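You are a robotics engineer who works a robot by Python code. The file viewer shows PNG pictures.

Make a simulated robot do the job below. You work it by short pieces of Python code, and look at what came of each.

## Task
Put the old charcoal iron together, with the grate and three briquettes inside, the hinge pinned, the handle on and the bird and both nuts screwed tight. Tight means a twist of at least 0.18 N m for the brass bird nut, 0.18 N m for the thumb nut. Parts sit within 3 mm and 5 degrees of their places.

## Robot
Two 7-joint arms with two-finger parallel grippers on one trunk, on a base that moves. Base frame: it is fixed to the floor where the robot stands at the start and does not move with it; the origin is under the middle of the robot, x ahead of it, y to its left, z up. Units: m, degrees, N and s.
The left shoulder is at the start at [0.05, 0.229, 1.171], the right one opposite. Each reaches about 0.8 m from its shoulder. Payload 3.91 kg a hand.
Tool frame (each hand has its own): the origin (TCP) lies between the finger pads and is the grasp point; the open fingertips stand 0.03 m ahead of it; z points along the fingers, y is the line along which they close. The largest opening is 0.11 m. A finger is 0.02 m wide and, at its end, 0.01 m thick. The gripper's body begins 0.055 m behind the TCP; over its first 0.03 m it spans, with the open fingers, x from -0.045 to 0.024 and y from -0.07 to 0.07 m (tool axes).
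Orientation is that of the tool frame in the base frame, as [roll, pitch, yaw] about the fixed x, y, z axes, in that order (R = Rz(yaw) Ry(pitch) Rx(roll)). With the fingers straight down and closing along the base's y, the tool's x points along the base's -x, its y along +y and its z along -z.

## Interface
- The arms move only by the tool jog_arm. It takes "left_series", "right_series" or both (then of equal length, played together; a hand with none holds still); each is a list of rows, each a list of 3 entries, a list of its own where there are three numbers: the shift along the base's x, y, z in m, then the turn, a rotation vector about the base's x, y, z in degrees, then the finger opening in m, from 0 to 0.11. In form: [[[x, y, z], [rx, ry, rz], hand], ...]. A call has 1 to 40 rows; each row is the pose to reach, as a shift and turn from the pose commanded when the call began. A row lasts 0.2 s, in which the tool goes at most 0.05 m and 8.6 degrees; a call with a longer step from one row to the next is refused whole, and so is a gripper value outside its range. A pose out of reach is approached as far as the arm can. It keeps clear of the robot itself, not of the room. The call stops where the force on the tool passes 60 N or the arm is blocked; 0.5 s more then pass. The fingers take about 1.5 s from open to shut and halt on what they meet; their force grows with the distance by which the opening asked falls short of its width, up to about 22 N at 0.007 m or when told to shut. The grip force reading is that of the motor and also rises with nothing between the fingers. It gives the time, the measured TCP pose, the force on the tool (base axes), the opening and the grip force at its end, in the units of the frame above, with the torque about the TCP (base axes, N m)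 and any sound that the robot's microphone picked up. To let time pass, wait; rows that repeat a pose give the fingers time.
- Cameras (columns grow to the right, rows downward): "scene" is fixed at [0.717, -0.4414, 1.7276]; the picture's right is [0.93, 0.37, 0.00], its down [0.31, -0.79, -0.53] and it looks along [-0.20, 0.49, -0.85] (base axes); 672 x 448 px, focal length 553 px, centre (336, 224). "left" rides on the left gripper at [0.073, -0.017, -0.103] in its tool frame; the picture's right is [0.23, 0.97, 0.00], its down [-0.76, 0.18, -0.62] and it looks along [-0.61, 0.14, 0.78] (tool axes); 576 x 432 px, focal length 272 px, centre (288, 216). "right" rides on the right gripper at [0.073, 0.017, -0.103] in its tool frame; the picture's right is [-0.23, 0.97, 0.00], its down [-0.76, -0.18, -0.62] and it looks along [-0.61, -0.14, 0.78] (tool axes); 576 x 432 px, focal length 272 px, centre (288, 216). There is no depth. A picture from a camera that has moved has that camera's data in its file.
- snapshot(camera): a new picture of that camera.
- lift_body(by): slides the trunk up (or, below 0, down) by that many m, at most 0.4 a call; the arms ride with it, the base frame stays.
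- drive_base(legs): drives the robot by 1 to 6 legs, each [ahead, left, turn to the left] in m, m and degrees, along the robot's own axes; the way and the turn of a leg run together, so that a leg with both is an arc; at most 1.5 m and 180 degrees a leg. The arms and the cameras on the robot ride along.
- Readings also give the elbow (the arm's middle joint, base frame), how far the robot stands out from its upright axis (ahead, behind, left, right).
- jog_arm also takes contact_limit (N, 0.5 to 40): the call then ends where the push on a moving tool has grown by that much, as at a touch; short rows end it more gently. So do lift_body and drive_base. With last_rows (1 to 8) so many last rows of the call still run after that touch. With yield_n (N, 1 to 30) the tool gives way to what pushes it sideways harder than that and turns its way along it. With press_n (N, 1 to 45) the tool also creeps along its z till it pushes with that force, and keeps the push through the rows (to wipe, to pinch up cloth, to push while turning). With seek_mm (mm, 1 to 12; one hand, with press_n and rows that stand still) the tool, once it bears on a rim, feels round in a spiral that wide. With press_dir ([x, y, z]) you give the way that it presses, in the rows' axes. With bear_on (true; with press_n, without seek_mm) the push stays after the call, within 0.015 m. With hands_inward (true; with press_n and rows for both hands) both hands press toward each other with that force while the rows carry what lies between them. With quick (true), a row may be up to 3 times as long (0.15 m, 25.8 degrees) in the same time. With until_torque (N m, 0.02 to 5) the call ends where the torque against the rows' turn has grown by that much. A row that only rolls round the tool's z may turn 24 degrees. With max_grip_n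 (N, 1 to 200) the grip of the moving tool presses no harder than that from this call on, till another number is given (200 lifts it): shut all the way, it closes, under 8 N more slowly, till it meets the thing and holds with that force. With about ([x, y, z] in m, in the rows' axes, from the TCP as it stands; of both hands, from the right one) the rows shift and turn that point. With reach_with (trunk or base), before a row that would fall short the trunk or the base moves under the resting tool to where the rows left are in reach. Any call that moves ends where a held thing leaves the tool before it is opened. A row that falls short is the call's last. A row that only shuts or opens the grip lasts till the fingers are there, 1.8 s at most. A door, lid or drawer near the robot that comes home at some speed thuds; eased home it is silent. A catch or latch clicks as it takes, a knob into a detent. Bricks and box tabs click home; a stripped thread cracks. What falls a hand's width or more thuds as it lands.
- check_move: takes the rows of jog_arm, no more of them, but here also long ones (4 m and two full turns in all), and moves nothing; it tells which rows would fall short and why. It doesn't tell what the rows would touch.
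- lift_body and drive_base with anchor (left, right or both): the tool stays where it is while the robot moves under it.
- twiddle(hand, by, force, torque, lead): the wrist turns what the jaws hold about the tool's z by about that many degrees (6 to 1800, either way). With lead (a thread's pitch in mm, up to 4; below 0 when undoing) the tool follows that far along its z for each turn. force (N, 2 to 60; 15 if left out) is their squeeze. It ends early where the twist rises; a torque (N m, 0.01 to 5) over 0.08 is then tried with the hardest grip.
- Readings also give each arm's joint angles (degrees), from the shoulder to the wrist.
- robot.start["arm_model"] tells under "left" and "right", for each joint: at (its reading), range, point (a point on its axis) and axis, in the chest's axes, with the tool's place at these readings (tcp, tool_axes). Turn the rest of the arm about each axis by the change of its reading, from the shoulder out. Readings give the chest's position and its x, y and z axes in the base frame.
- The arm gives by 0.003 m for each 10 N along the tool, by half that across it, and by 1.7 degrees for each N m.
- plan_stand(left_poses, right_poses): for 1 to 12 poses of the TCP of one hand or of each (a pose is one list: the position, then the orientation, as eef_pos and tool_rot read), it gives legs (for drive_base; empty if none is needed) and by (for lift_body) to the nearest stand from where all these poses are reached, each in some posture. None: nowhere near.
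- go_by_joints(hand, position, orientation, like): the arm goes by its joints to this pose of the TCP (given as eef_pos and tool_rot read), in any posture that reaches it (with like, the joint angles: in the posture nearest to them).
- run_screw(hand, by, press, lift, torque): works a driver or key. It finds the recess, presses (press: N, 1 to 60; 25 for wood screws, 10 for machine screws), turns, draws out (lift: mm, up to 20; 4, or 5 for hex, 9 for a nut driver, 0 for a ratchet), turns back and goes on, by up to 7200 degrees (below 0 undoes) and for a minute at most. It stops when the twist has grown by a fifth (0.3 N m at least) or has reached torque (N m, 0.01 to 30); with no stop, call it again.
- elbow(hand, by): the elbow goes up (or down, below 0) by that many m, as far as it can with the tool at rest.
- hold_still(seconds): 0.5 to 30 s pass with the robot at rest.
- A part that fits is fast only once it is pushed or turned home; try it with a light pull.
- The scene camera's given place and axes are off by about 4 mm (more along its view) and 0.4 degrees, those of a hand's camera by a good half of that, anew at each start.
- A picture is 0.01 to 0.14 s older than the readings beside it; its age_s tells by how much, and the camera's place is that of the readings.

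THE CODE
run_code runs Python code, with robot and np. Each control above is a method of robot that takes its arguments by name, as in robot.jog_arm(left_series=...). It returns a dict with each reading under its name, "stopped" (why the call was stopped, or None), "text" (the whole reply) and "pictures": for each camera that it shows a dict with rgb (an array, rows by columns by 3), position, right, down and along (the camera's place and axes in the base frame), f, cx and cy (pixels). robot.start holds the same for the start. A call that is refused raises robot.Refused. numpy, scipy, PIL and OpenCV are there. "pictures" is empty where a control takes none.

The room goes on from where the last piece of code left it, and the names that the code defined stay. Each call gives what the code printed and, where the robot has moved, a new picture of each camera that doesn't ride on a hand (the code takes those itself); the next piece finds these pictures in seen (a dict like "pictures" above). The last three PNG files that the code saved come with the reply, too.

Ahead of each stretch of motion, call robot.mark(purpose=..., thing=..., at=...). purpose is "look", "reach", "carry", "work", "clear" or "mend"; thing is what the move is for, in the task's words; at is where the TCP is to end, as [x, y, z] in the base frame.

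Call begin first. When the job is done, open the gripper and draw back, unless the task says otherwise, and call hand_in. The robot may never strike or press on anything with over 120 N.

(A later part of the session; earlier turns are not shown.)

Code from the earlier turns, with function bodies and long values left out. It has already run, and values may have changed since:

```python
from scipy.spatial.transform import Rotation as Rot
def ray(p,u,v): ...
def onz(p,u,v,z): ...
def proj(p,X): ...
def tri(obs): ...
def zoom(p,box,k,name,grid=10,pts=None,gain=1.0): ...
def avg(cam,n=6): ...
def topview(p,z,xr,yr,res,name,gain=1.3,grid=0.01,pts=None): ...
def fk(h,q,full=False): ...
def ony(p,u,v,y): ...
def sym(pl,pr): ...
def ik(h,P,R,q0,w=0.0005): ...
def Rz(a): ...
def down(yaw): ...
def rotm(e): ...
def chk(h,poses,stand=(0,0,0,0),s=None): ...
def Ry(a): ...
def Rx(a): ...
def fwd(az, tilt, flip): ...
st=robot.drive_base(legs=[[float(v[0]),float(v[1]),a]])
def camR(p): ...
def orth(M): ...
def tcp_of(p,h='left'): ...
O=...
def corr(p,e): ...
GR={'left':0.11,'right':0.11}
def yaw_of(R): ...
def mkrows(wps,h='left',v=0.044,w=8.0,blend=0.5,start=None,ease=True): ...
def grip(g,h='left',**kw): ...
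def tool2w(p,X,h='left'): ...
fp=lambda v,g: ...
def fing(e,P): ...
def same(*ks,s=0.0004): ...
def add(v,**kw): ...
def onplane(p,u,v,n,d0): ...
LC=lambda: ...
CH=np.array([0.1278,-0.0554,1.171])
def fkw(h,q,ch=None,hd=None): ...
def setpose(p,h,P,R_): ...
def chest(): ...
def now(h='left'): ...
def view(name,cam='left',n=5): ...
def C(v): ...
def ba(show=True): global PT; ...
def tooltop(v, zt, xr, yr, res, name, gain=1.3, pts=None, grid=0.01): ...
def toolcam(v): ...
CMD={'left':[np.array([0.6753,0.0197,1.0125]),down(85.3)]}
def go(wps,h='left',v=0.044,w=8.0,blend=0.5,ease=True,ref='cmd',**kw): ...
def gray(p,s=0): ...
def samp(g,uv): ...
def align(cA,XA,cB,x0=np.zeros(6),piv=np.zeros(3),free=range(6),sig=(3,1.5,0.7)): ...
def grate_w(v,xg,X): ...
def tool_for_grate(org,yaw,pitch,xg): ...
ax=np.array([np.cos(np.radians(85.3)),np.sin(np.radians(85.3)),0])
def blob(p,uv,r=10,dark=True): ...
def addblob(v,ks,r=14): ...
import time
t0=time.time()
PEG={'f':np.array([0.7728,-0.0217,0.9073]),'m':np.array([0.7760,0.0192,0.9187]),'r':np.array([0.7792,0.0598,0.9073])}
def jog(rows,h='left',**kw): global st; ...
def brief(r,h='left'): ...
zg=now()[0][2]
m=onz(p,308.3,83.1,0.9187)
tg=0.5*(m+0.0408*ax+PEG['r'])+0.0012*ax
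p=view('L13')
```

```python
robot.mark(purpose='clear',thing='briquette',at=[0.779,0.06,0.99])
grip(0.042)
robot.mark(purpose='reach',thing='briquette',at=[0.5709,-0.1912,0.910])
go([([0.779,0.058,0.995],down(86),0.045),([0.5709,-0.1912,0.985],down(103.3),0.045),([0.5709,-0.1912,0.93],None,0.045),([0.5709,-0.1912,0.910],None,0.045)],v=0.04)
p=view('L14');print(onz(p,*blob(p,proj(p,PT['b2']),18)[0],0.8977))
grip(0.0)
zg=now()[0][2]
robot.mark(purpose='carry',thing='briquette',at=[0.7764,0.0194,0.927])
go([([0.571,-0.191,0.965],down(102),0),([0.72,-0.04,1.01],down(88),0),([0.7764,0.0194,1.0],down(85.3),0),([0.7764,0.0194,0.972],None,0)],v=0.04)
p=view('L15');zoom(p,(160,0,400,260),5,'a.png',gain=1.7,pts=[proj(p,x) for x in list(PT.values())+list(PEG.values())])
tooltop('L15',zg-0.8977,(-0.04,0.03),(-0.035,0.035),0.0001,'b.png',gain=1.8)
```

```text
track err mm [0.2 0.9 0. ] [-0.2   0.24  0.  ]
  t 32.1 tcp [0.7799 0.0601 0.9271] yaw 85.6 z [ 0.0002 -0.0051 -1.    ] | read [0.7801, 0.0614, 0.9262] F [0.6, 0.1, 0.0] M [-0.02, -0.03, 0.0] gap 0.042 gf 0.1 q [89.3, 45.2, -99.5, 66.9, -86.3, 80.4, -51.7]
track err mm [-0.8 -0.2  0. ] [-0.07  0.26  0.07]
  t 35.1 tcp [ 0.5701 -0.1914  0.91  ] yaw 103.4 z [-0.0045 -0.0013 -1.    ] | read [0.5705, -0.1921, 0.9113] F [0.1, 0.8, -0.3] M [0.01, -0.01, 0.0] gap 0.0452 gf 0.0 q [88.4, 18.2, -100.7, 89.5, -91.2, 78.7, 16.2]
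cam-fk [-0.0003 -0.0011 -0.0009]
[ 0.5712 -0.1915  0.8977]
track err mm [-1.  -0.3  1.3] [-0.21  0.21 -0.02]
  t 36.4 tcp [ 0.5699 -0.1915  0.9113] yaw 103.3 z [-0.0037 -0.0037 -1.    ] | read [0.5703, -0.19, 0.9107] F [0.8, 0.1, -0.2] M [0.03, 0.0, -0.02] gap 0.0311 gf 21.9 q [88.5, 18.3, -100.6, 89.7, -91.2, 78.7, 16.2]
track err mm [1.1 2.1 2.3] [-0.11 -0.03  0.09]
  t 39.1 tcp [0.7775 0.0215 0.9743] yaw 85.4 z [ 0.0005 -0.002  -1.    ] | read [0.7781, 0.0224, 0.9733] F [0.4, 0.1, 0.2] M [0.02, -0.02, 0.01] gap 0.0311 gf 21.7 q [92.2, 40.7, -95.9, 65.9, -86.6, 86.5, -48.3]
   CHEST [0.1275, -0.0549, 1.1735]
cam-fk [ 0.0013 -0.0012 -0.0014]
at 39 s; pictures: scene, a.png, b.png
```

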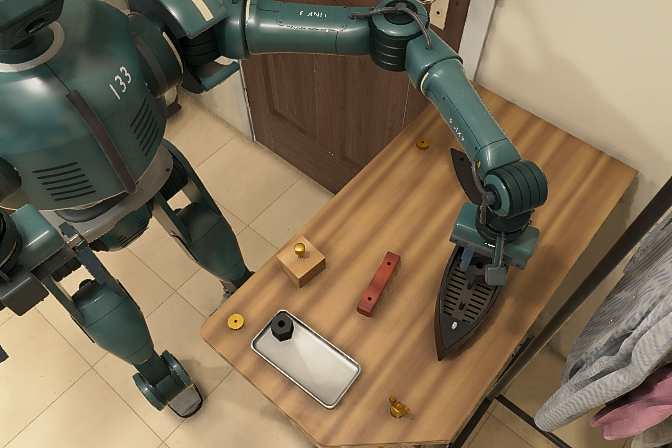

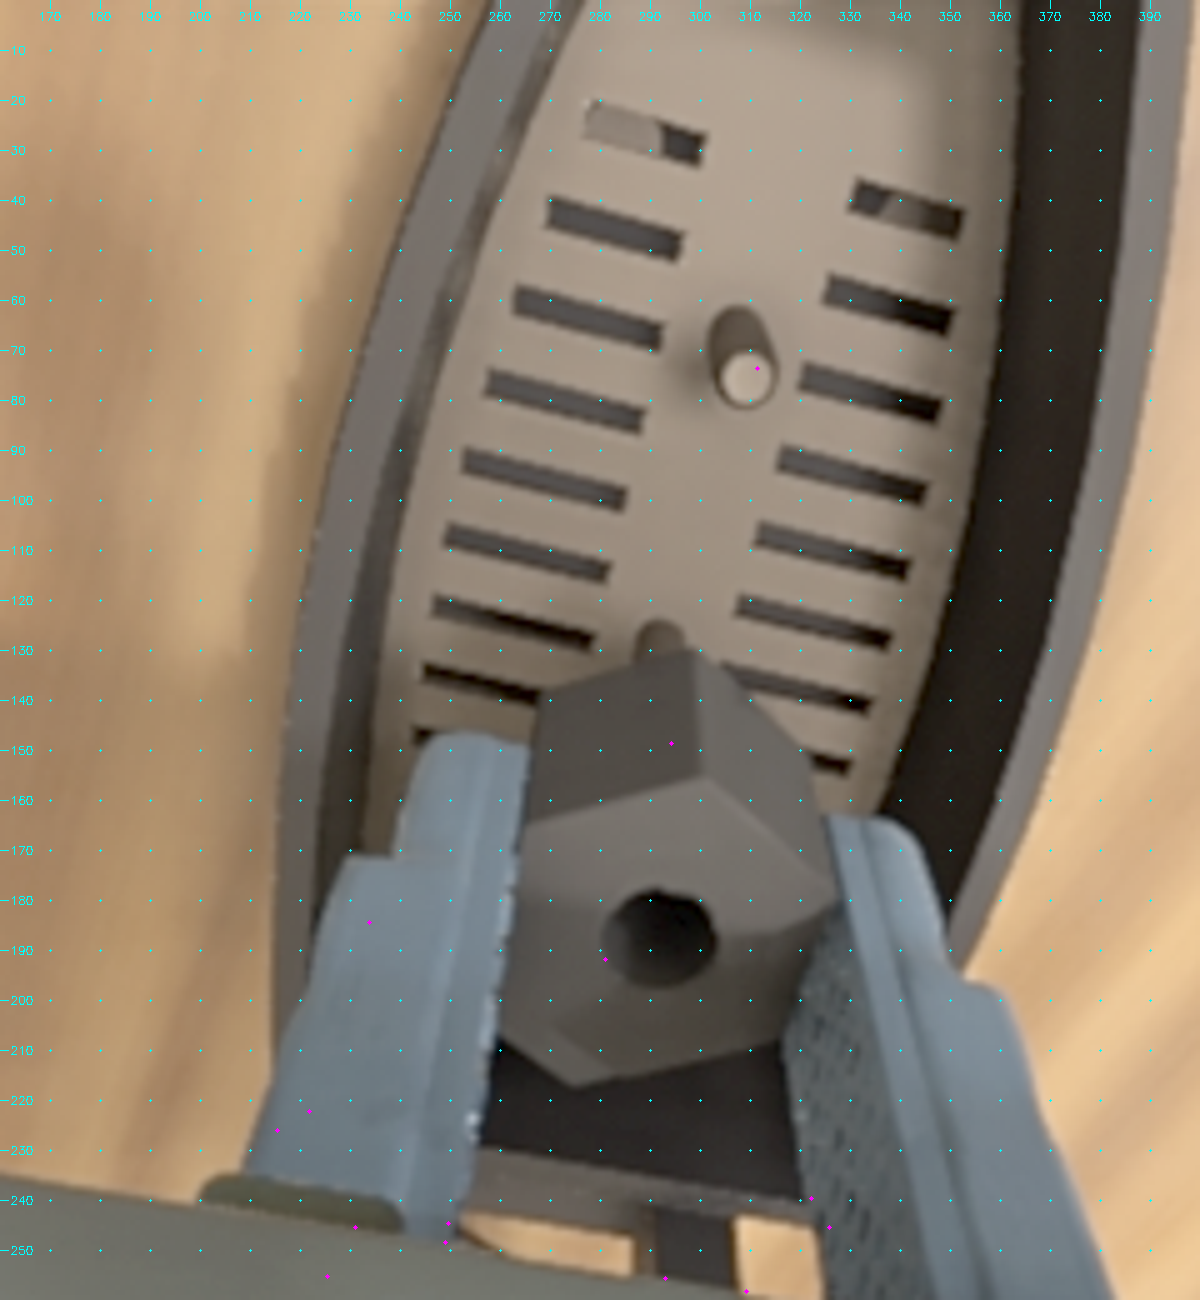

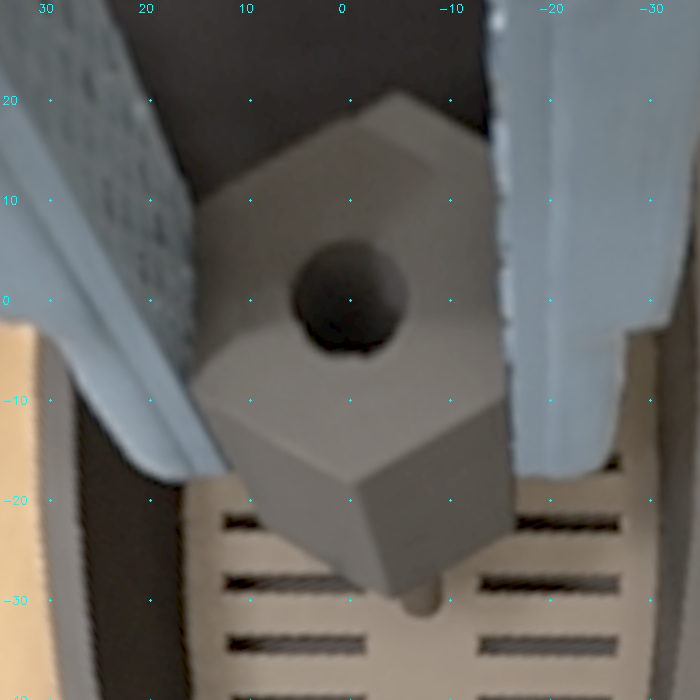

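```python
def chest():
    c=np.array(st['chest position']); return np.r_[CH[:2],c[2]] if np.linalg.norm(c[:2]-CH[:2])<0.0018 else c
f_=onz(p,309.2,75.7,0.9073);print(f_)
tg=f_+0.041*ax+0.0002*ax;print(tg)
go([([tg[0],tg[1],0.968],down(85.3),0),([tg[0],tg[1],0.923],None,0)],v=0.005,ref='now',contact_limit=4)
p=view('L16');zoom(p,(160,0,400,260),5,'a.png',gain=1.7,pts=[proj(p,x) for x in list(PT.values())+list(PEG.values())])
```

```text
[ 0.7738 -0.0205  0.9073]
[0.7772 0.0206 0.9073]
track err mm [0.3 2.1 0. ] [-0.34  0.05  0.25]
  t 41.9 tcp [0.7761 0.021  0.929 ] yaw 85.5 z [-0.0013 -0.0039 -1.    ] | read [0.7749, 0.0212, 0.9278] F [0.2, -0.2, 0.7] M [0.0, 0.02, 0.0] gap 0.0311 gf 21.7 q [87.6, 40.4, -96.5, 65.4, -88.1, 81.8, -48.3]
   > stopped in row 12 (left hand): the force on the tool changed by as much as was asked; the commanded pose now lies on the row's line, as far along as the tool got
   CHEST [0.1274, -0.0549, 1.1734]
cam-fk [-0.0004 -0.0008 -0.001 ]
at 42 s; pictures: scene, a.png
```

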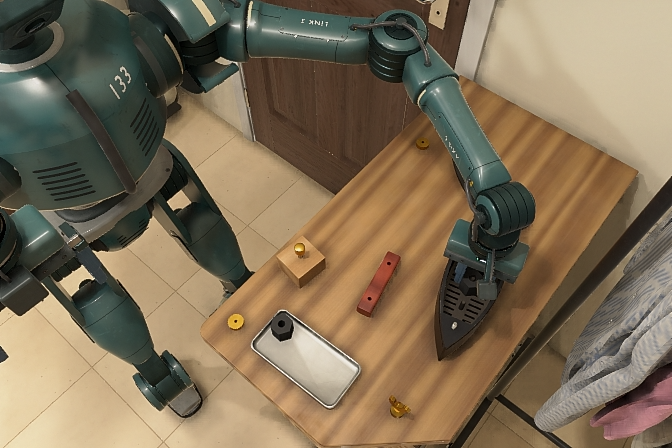

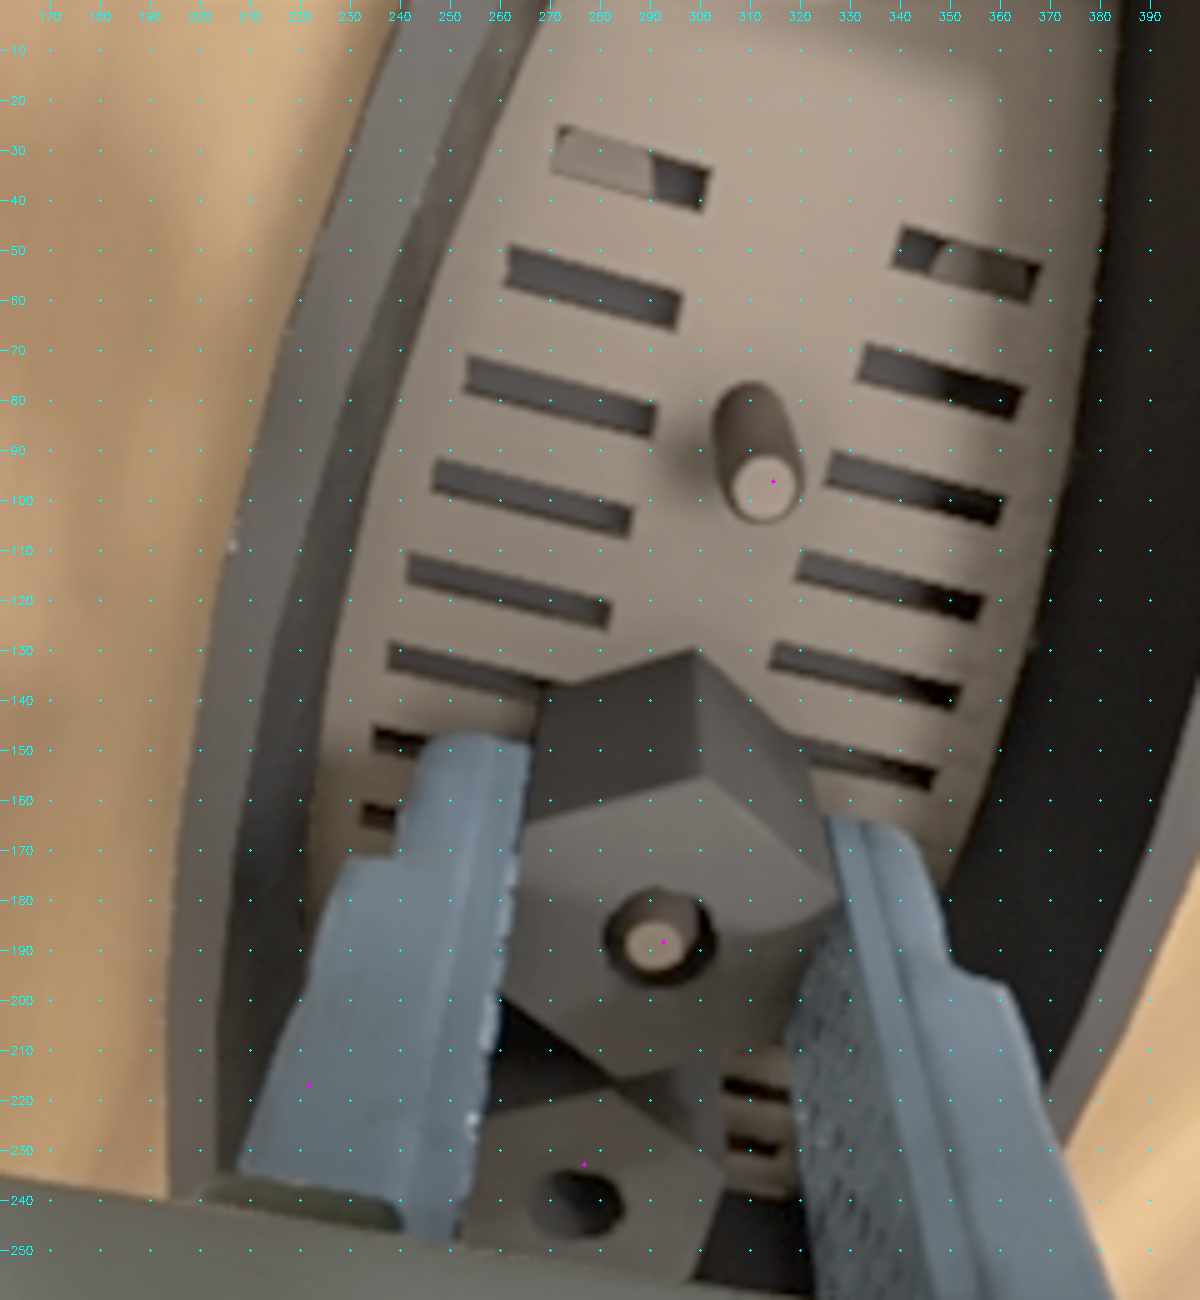

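```python
f_=onz(p,312.8,97.3,0.9078);print(f_)
robot.mark(purpose='clear',thing='briquette',at=[0.776,0.02,0.995])
grip(0.042)
CMD['left'][0]=CMD['left'][0]+[0,0.001,0]
robot.mark(purpose='reach',thing='briquette',at=[0.5137,-0.1587,0.911])
go([([0.776,0.019,0.998],down(86),0.045),([0.5137,-0.1587,0.988],down(98.7),0.045),([0.5137,-0.1587,0.93],None,0.045),([0.5137,-0.1587,0.911],None,0.045)],v=0.04)
p=view('L17');print(onz(p,*blob(p,proj(p,PT['b1']),18)[0],0.8977));zoom(p,(0,0,576,290),3,'c.png',grid=20,gain=1.2,pts=[proj(p,x) for x in PT.values()])
grip(0.0)
zg=now()[0][2]
robot.mark(purpose='carry',thing='briquette',at=[0.7735,-0.0212,0.928])
go([([0.514,-0.1585,0.965],down(98),0),([0.70,-0.05,1.008],down(88),0),([0.7735,-0.0212,1.0],down(85.3),0),([0.7735,-0.0212,0.964],None,0)],v=0.04)
p=view('L18');zoom(p,(160,0,400,260),5,'a.png',gain=1.7,pts=[proj(p,x) for x in list(PT.values())+list(PEG.values())])
tooltop('L18',zg-0.8977,(-0.04,0.03),(-0.035,0.035),0.0001,'b.png',gain=1.8)
```

```text
[ 0.7736 -0.0213  0.9078]
track err mm [-0.3  1.2  0.1] [-0.21  0.06 -0.27]
  t 42.5 tcp [0.7755 0.0202 0.9291] yaw 84.9 z [-0.0015 -0.0016 -1.    ] | read [0.7746, 0.0205, 0.9279] F [-0.6, 0.3, -1.1] M [0.02, -0.05, 0.0] gap 0.0422 gf 0.1 q [87.6, 40.3, -96.5, 65.5, -88.2, 81.9, -48.6]
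   CHEST [0.1275, -0.0549, 1.1735]
track err mm [ 2.2  0.1 -2.4] [ 0.04 -0.03 -0.25]
  t 45.5 tcp [ 0.5159 -0.1586  0.9086] yaw 98.4 z [ 0.0005  0.0007 -1.    ] | read [0.5149, -0.1591, 0.9085] F [1.3, -0.5, 0.1] M [-0.01, 0.0, -0.02] gap 0.0452 gf 0.1 q [87.6, 23.5, -100.2, 105.5, -95.2, 79.9, 22.4]
   CHEST [0.1283, -0.0563, 1.169]
cam-fk [-0.0001  0.0002 -0.    ]
[ 0.5139 -0.1595  0.8977]
track err mm [ 2.2  0.6 -2.4] [ 0.04 -0.01 -0.25]
  t 46.3 tcp [ 0.5159 -0.1581  0.9086] yaw 98.4 z [ 0.0002  0.0007 -1.    ] | read [0.5148, -0.159, 0.9088] F [-0.5, 0.0, 0.0] M [0.0, -0.01, 0.02] gap 0.0312 gf 22.2 q [87.6, 23.6, -100.2, 105.6, -95.2, 79.9, 22.4]
   CHEST [0.1282, -0.0562, 1.169]
track err mm [-1.4 -0.1 -3.5] [-0.09  0.14  0.1 ]
  t 48.9 tcp [ 0.7721 -0.0213  0.9605] yaw 85.4 z [-0.0024 -0.0015 -1.    ] | read [0.7726, -0.0212, 0.9601] F [0.0, -0.3, -0.7] M [0.01, -0.01, 0.02] gap 0.0312 gf 21.7 q [90.2, 35.0, -94.8, 63.4, -87.6, 85.9, -45.0]
cam-fk [0.0007 0.0001 0.0007]
at 49 s; pictures: scene, c.png, a.png, b.png
```

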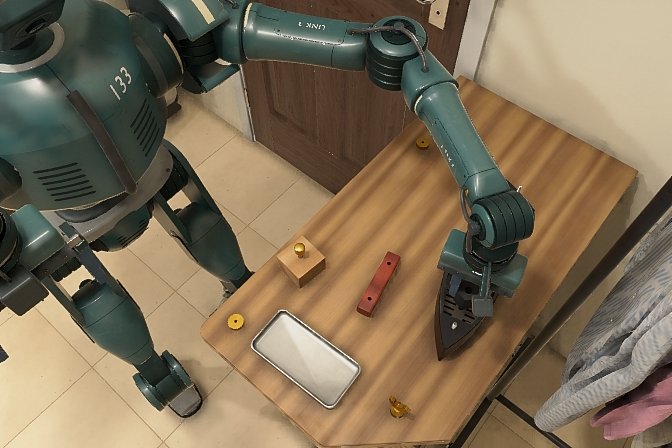

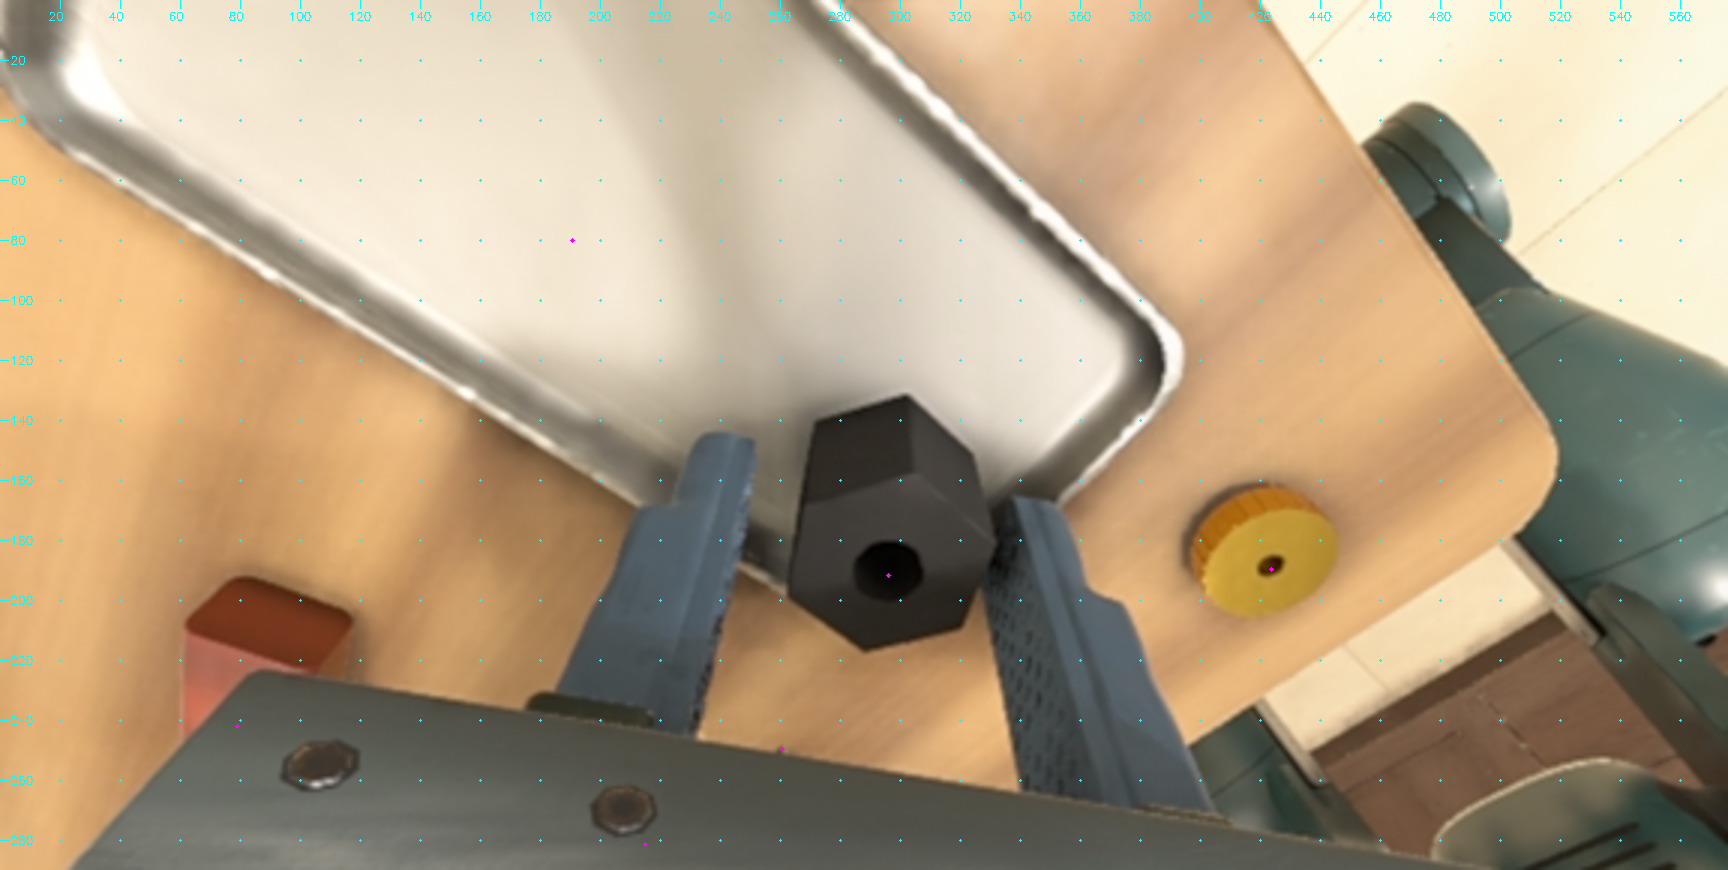

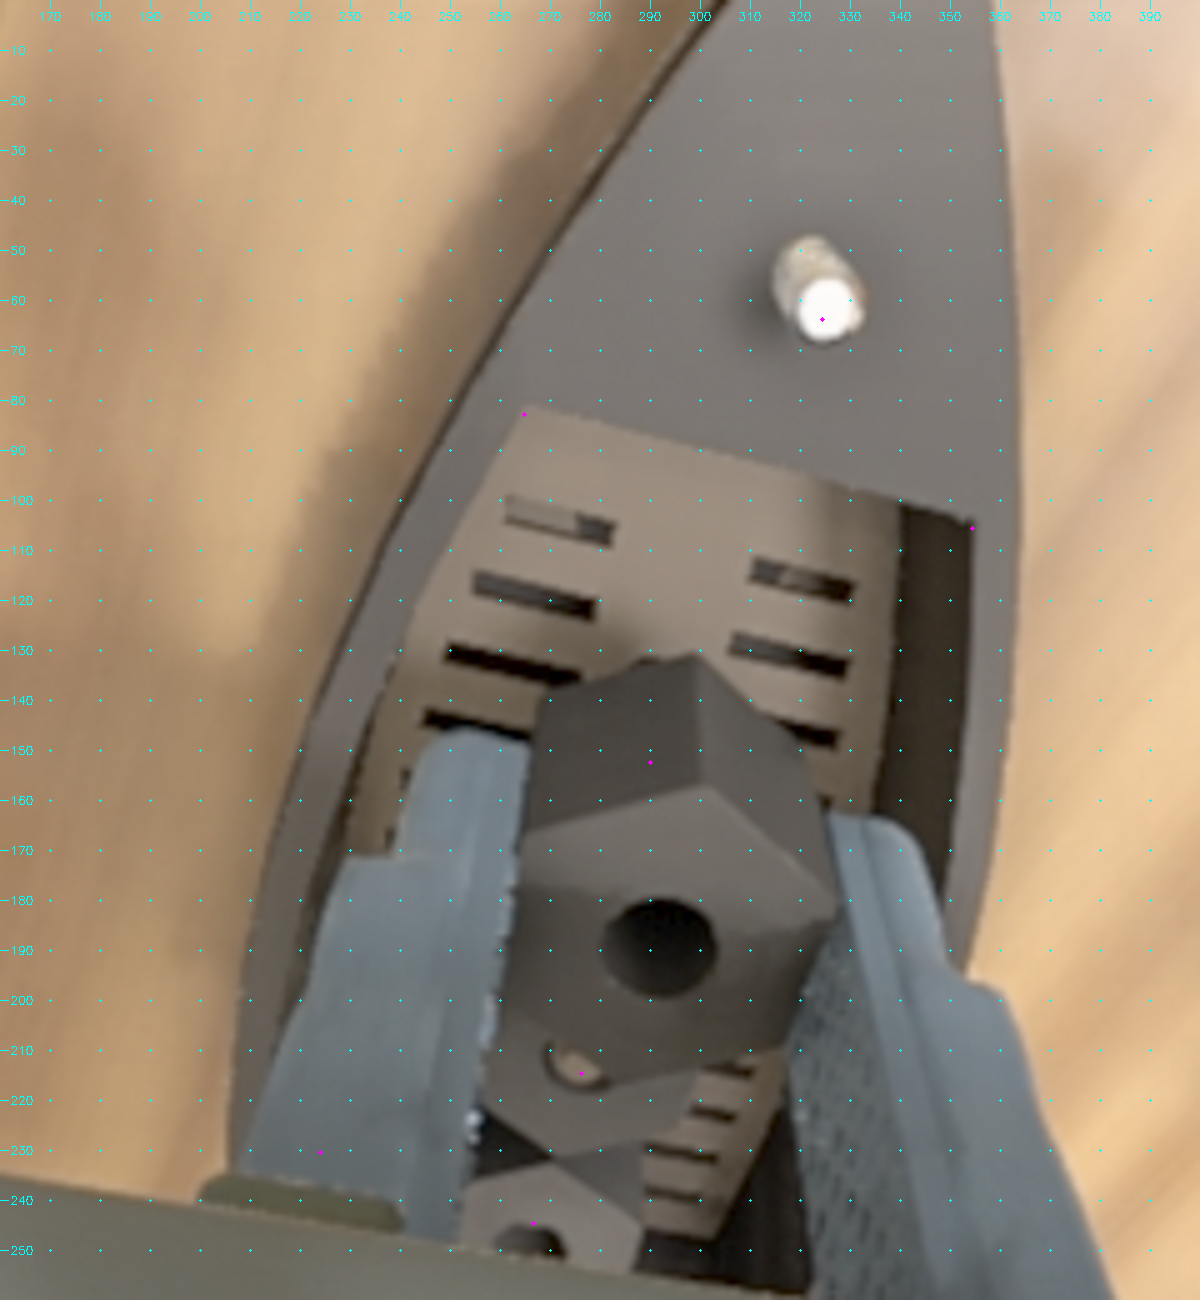

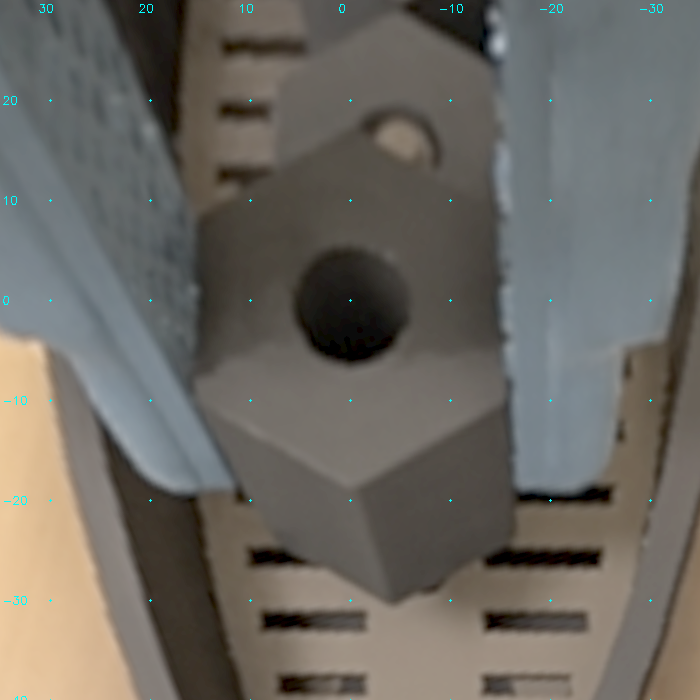

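```python
add('L18',studtop=(325.3,61.7),ifr=(265.3,80.7),ifl=(355,104))
go([([0.7732,-0.0216,0.956],down(85.3),0),([0.7732,-0.0216,0.922],None,0)],v=0.005,ref='now',contact_limit=4)
p=view('L19');zoom(p,(160,0,400,260),5,'a.png',gain=1.7,pts=[proj(p,x) for x in list(PT.values())+list(PEG.values())])
topview(C('S0'),0.8635,(0.655,0.87),(0.15,0.335),0.00018,'b.png',gain=1.8,pts=[PT[k] for k in ('lidhole','post1','post2')])
topview(C('L1'),0.8635,(0.655,0.87),(0.15,0.335),0.00018,'c.png',gain=1.8,pts=[PT[k] for k in ('lidhole','post1','post2')])
```

```text
track err mm [-0.1 -0.8  1.1] [-0.34  0.13  0.28]
  t 51.1 tcp [ 0.7745 -0.0223  0.9265] yaw 85.5 z [ 0.     -0.0044 -1.    ] | read [0.7749, -0.0221, 0.9269] F [-0.5, 0.6, 3.2] M [0.0, 0.0, -0.01] gap 0.0312 gf 21.8 q [86.8, 34.1, -95.3, 61.6, -88.8, 82.3, -45.7]
cam-fk [-0.0012 -0.0006 -0.0006]
at 51 s; pictures: scene, a.png, b.png, c.png
```

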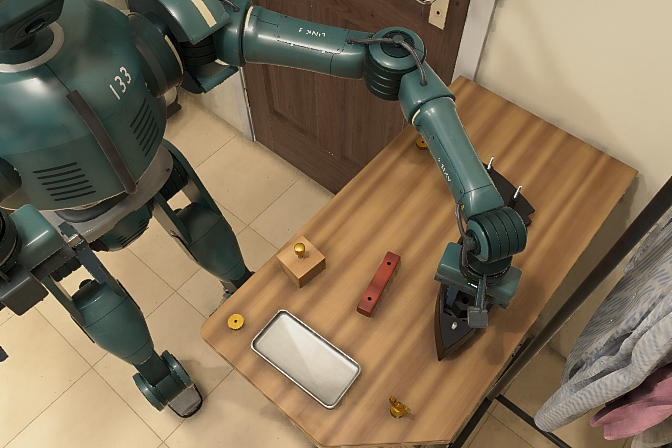

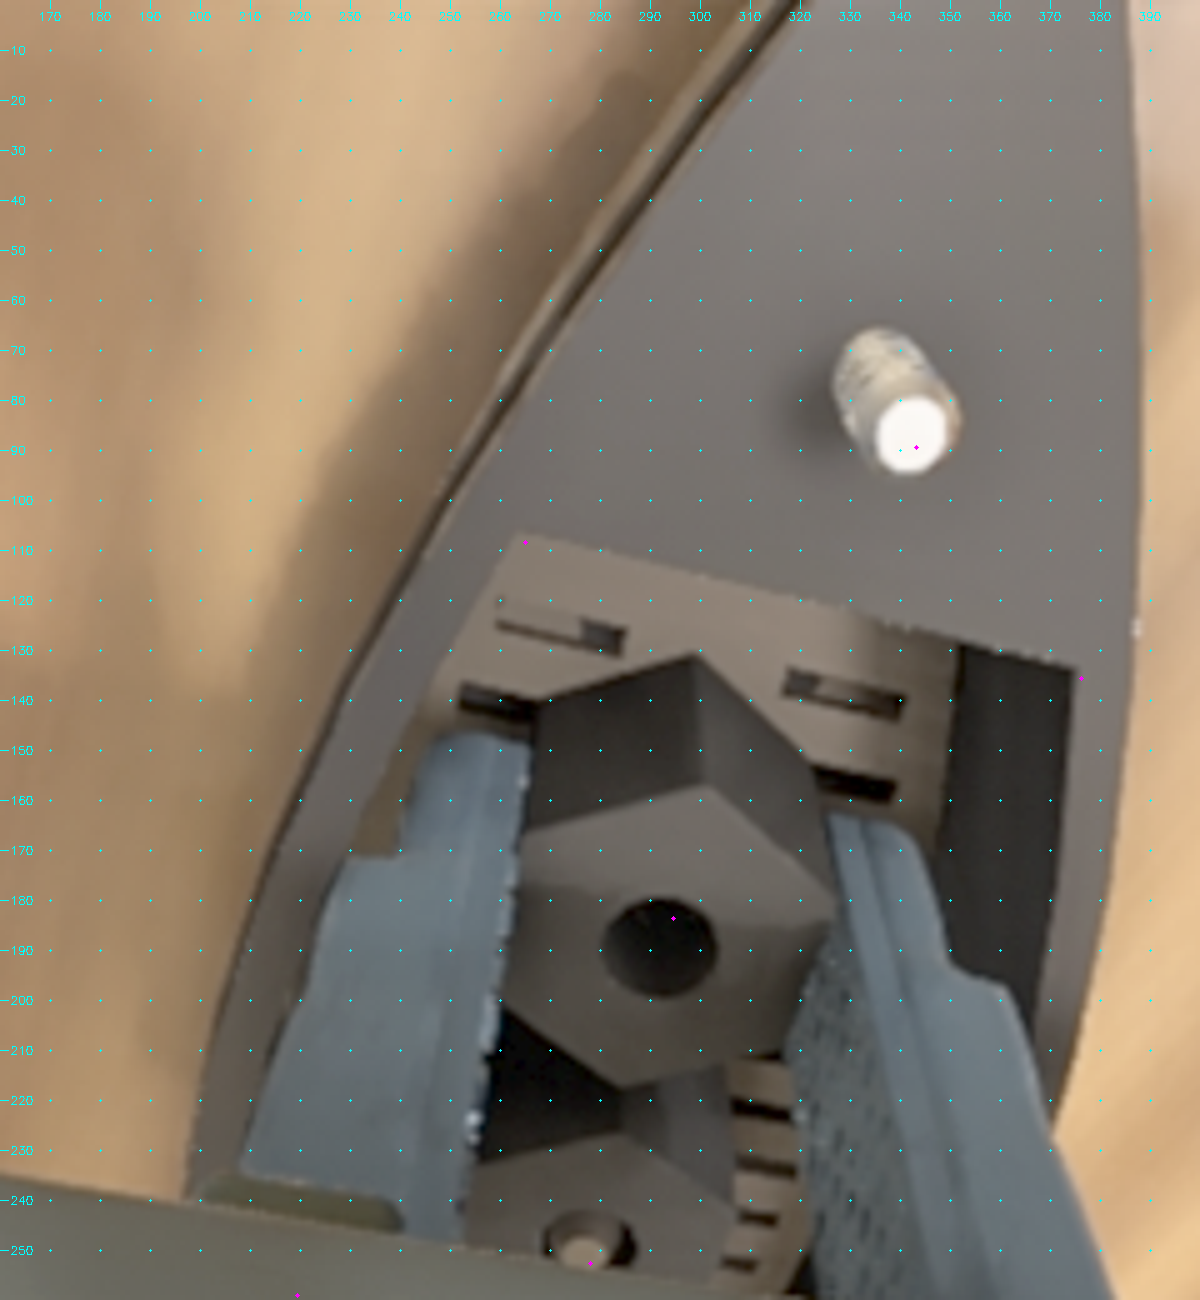

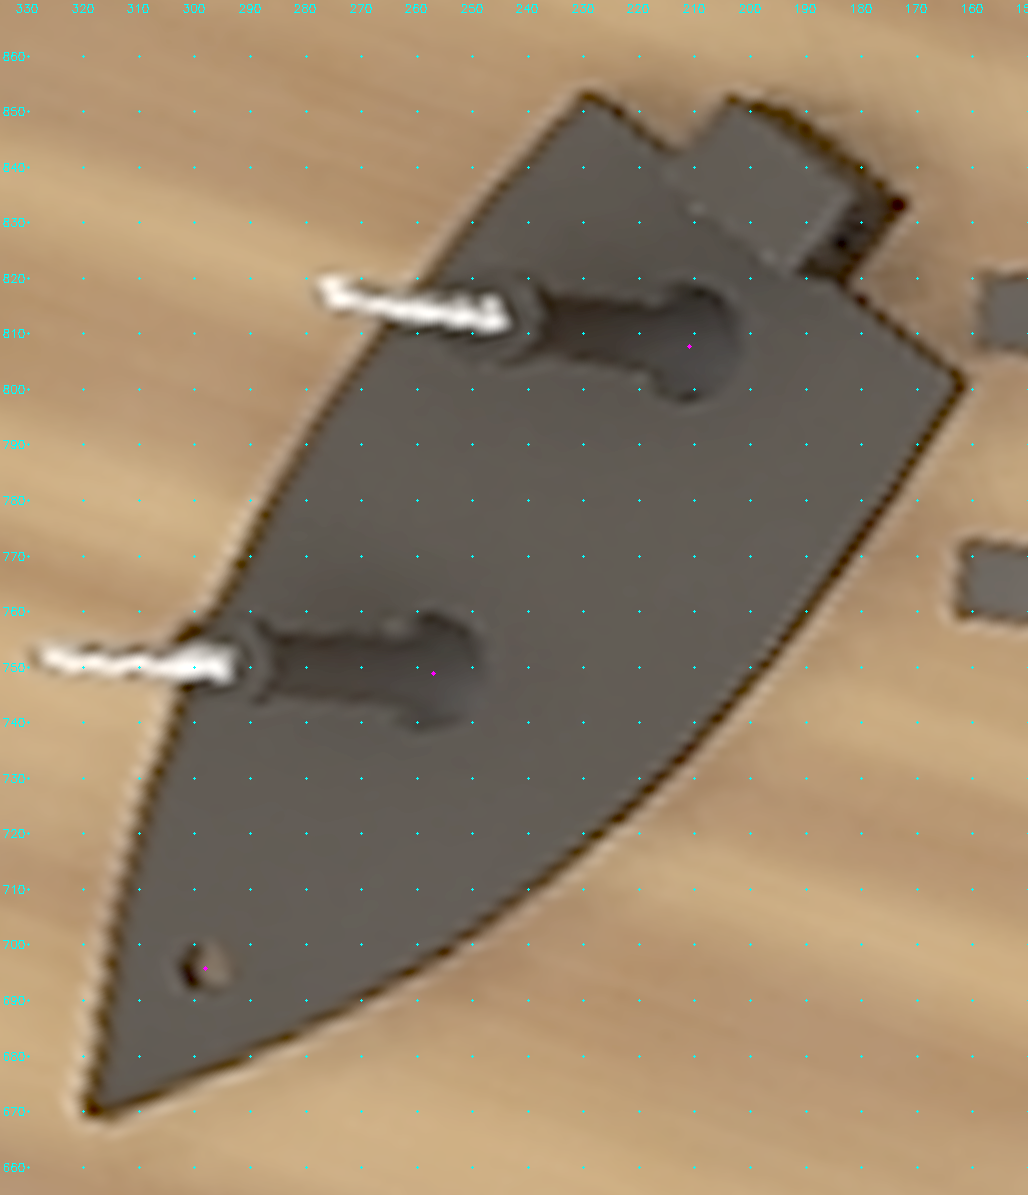

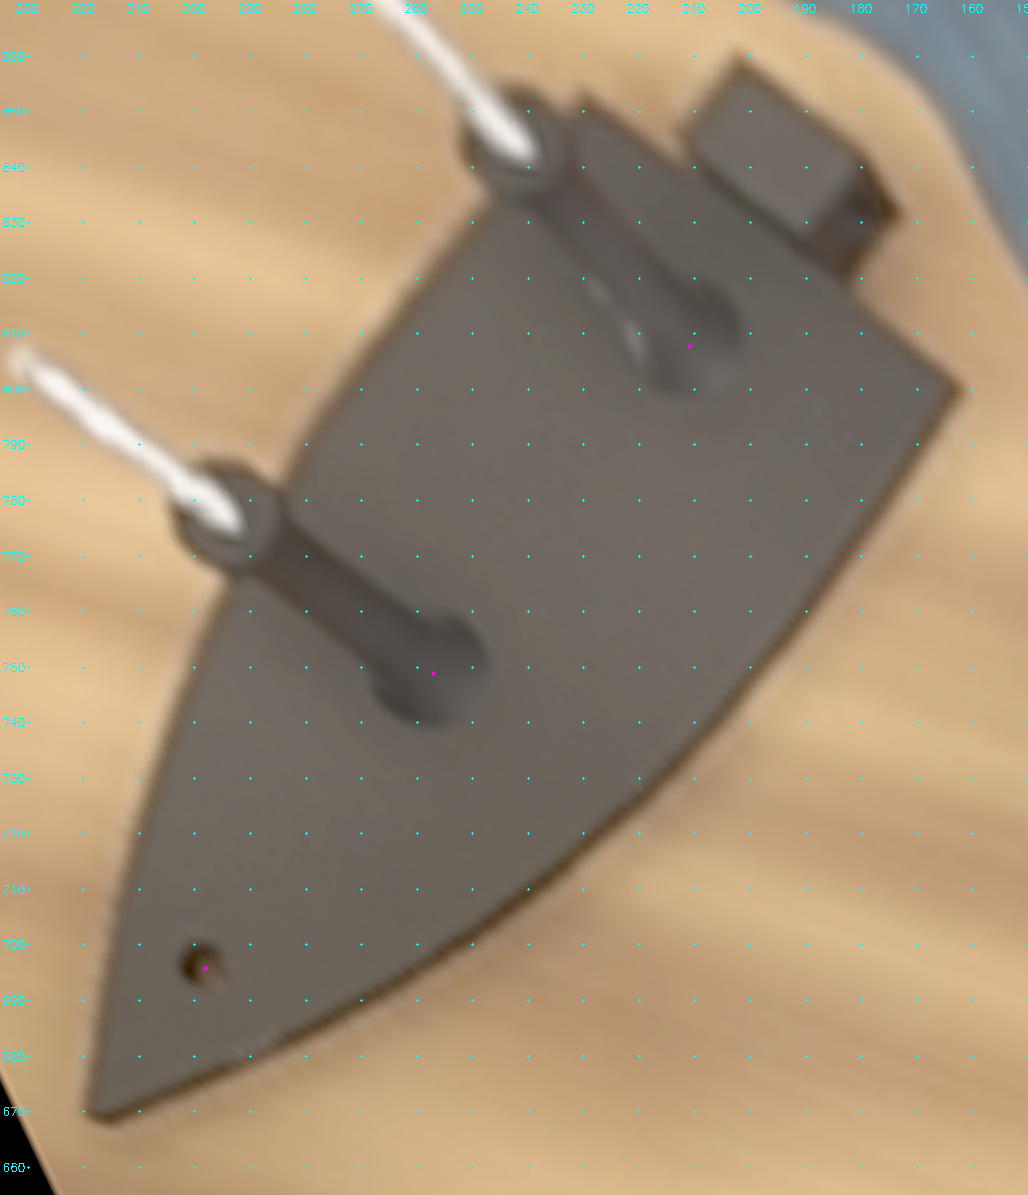

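```python
add('L19',studtop=(342,86.6),ifr=(263.7,106.3),ifl=(375.2,133.7))
robot.mark(purpose='clear',thing='briquette',at=[0.7735,-0.022,1.0])
jog([[[-0.0005,0,0.0005],[0,0,0],0.035]])
robot.mark(purpose='reach',thing='lid',at=[0.7785,0.234,0.923])
go([([0.7735,-0.022,0.962],down(85.3),0.038),([0.7735,-0.01,1.0],down(83),0.055),([0.7785,0.234,1.0],down(52.2),0.11),([0.7785,0.234,0.978],None,0.11)],v=0.04)
p=view('L20');zoom(p,(0,0,576,290),3,'a.png',grid=20,gain=1.7,pts=[proj(p,x) for x in PT.values()])
s=view('S3','scene');zoom(s,(425,215,525,365),8,'b.png',gain=1.8,grid=0)
topview(p,0.8635,(0.655,0.87),(0.15,0.335),0.00018,'c.png',gain=1.8,pts=[PT[k] for k in ('lidhole','post1','post2')])
```

```text
track err mm [ 0.  -0.   0.5] [-0.27  0.21  0.28]
  t 52.3 tcp [ 0.7742 -0.0215  0.9264] yaw 85.5 z [-0.0013 -0.0031 -1.    ] | read [0.775, -0.0221, 0.9269] F [-1.0, -0.8, 2.2] M [-0.03, -0.05, 0.02] gap 0.035 gf 0.0 q [86.8, 34.2, -95.3, 61.7, -88.8, 82.4, -45.7]
track err mm [ 1.6  3.  -0.5] [-0.26  0.18 -0.18]
  t 54.7 tcp [0.7801 0.237  0.9775] yaw 52.0 z [-0.0032 -0.0045 -1.    ] | read [0.7806, 0.237, 0.9776] F [-0.6, 0.1, 0.9] M [-0.02, 0.03, -0.04] gap 0.109 gf 0.0 q [90.5, 64.5, -91.7, 66.4, -89.0, 89.0, -104.8]
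cam-fk [-0.     -0.001  -0.0013]
at 55 s; pictures: scene, a.png, b.png, c.png
```

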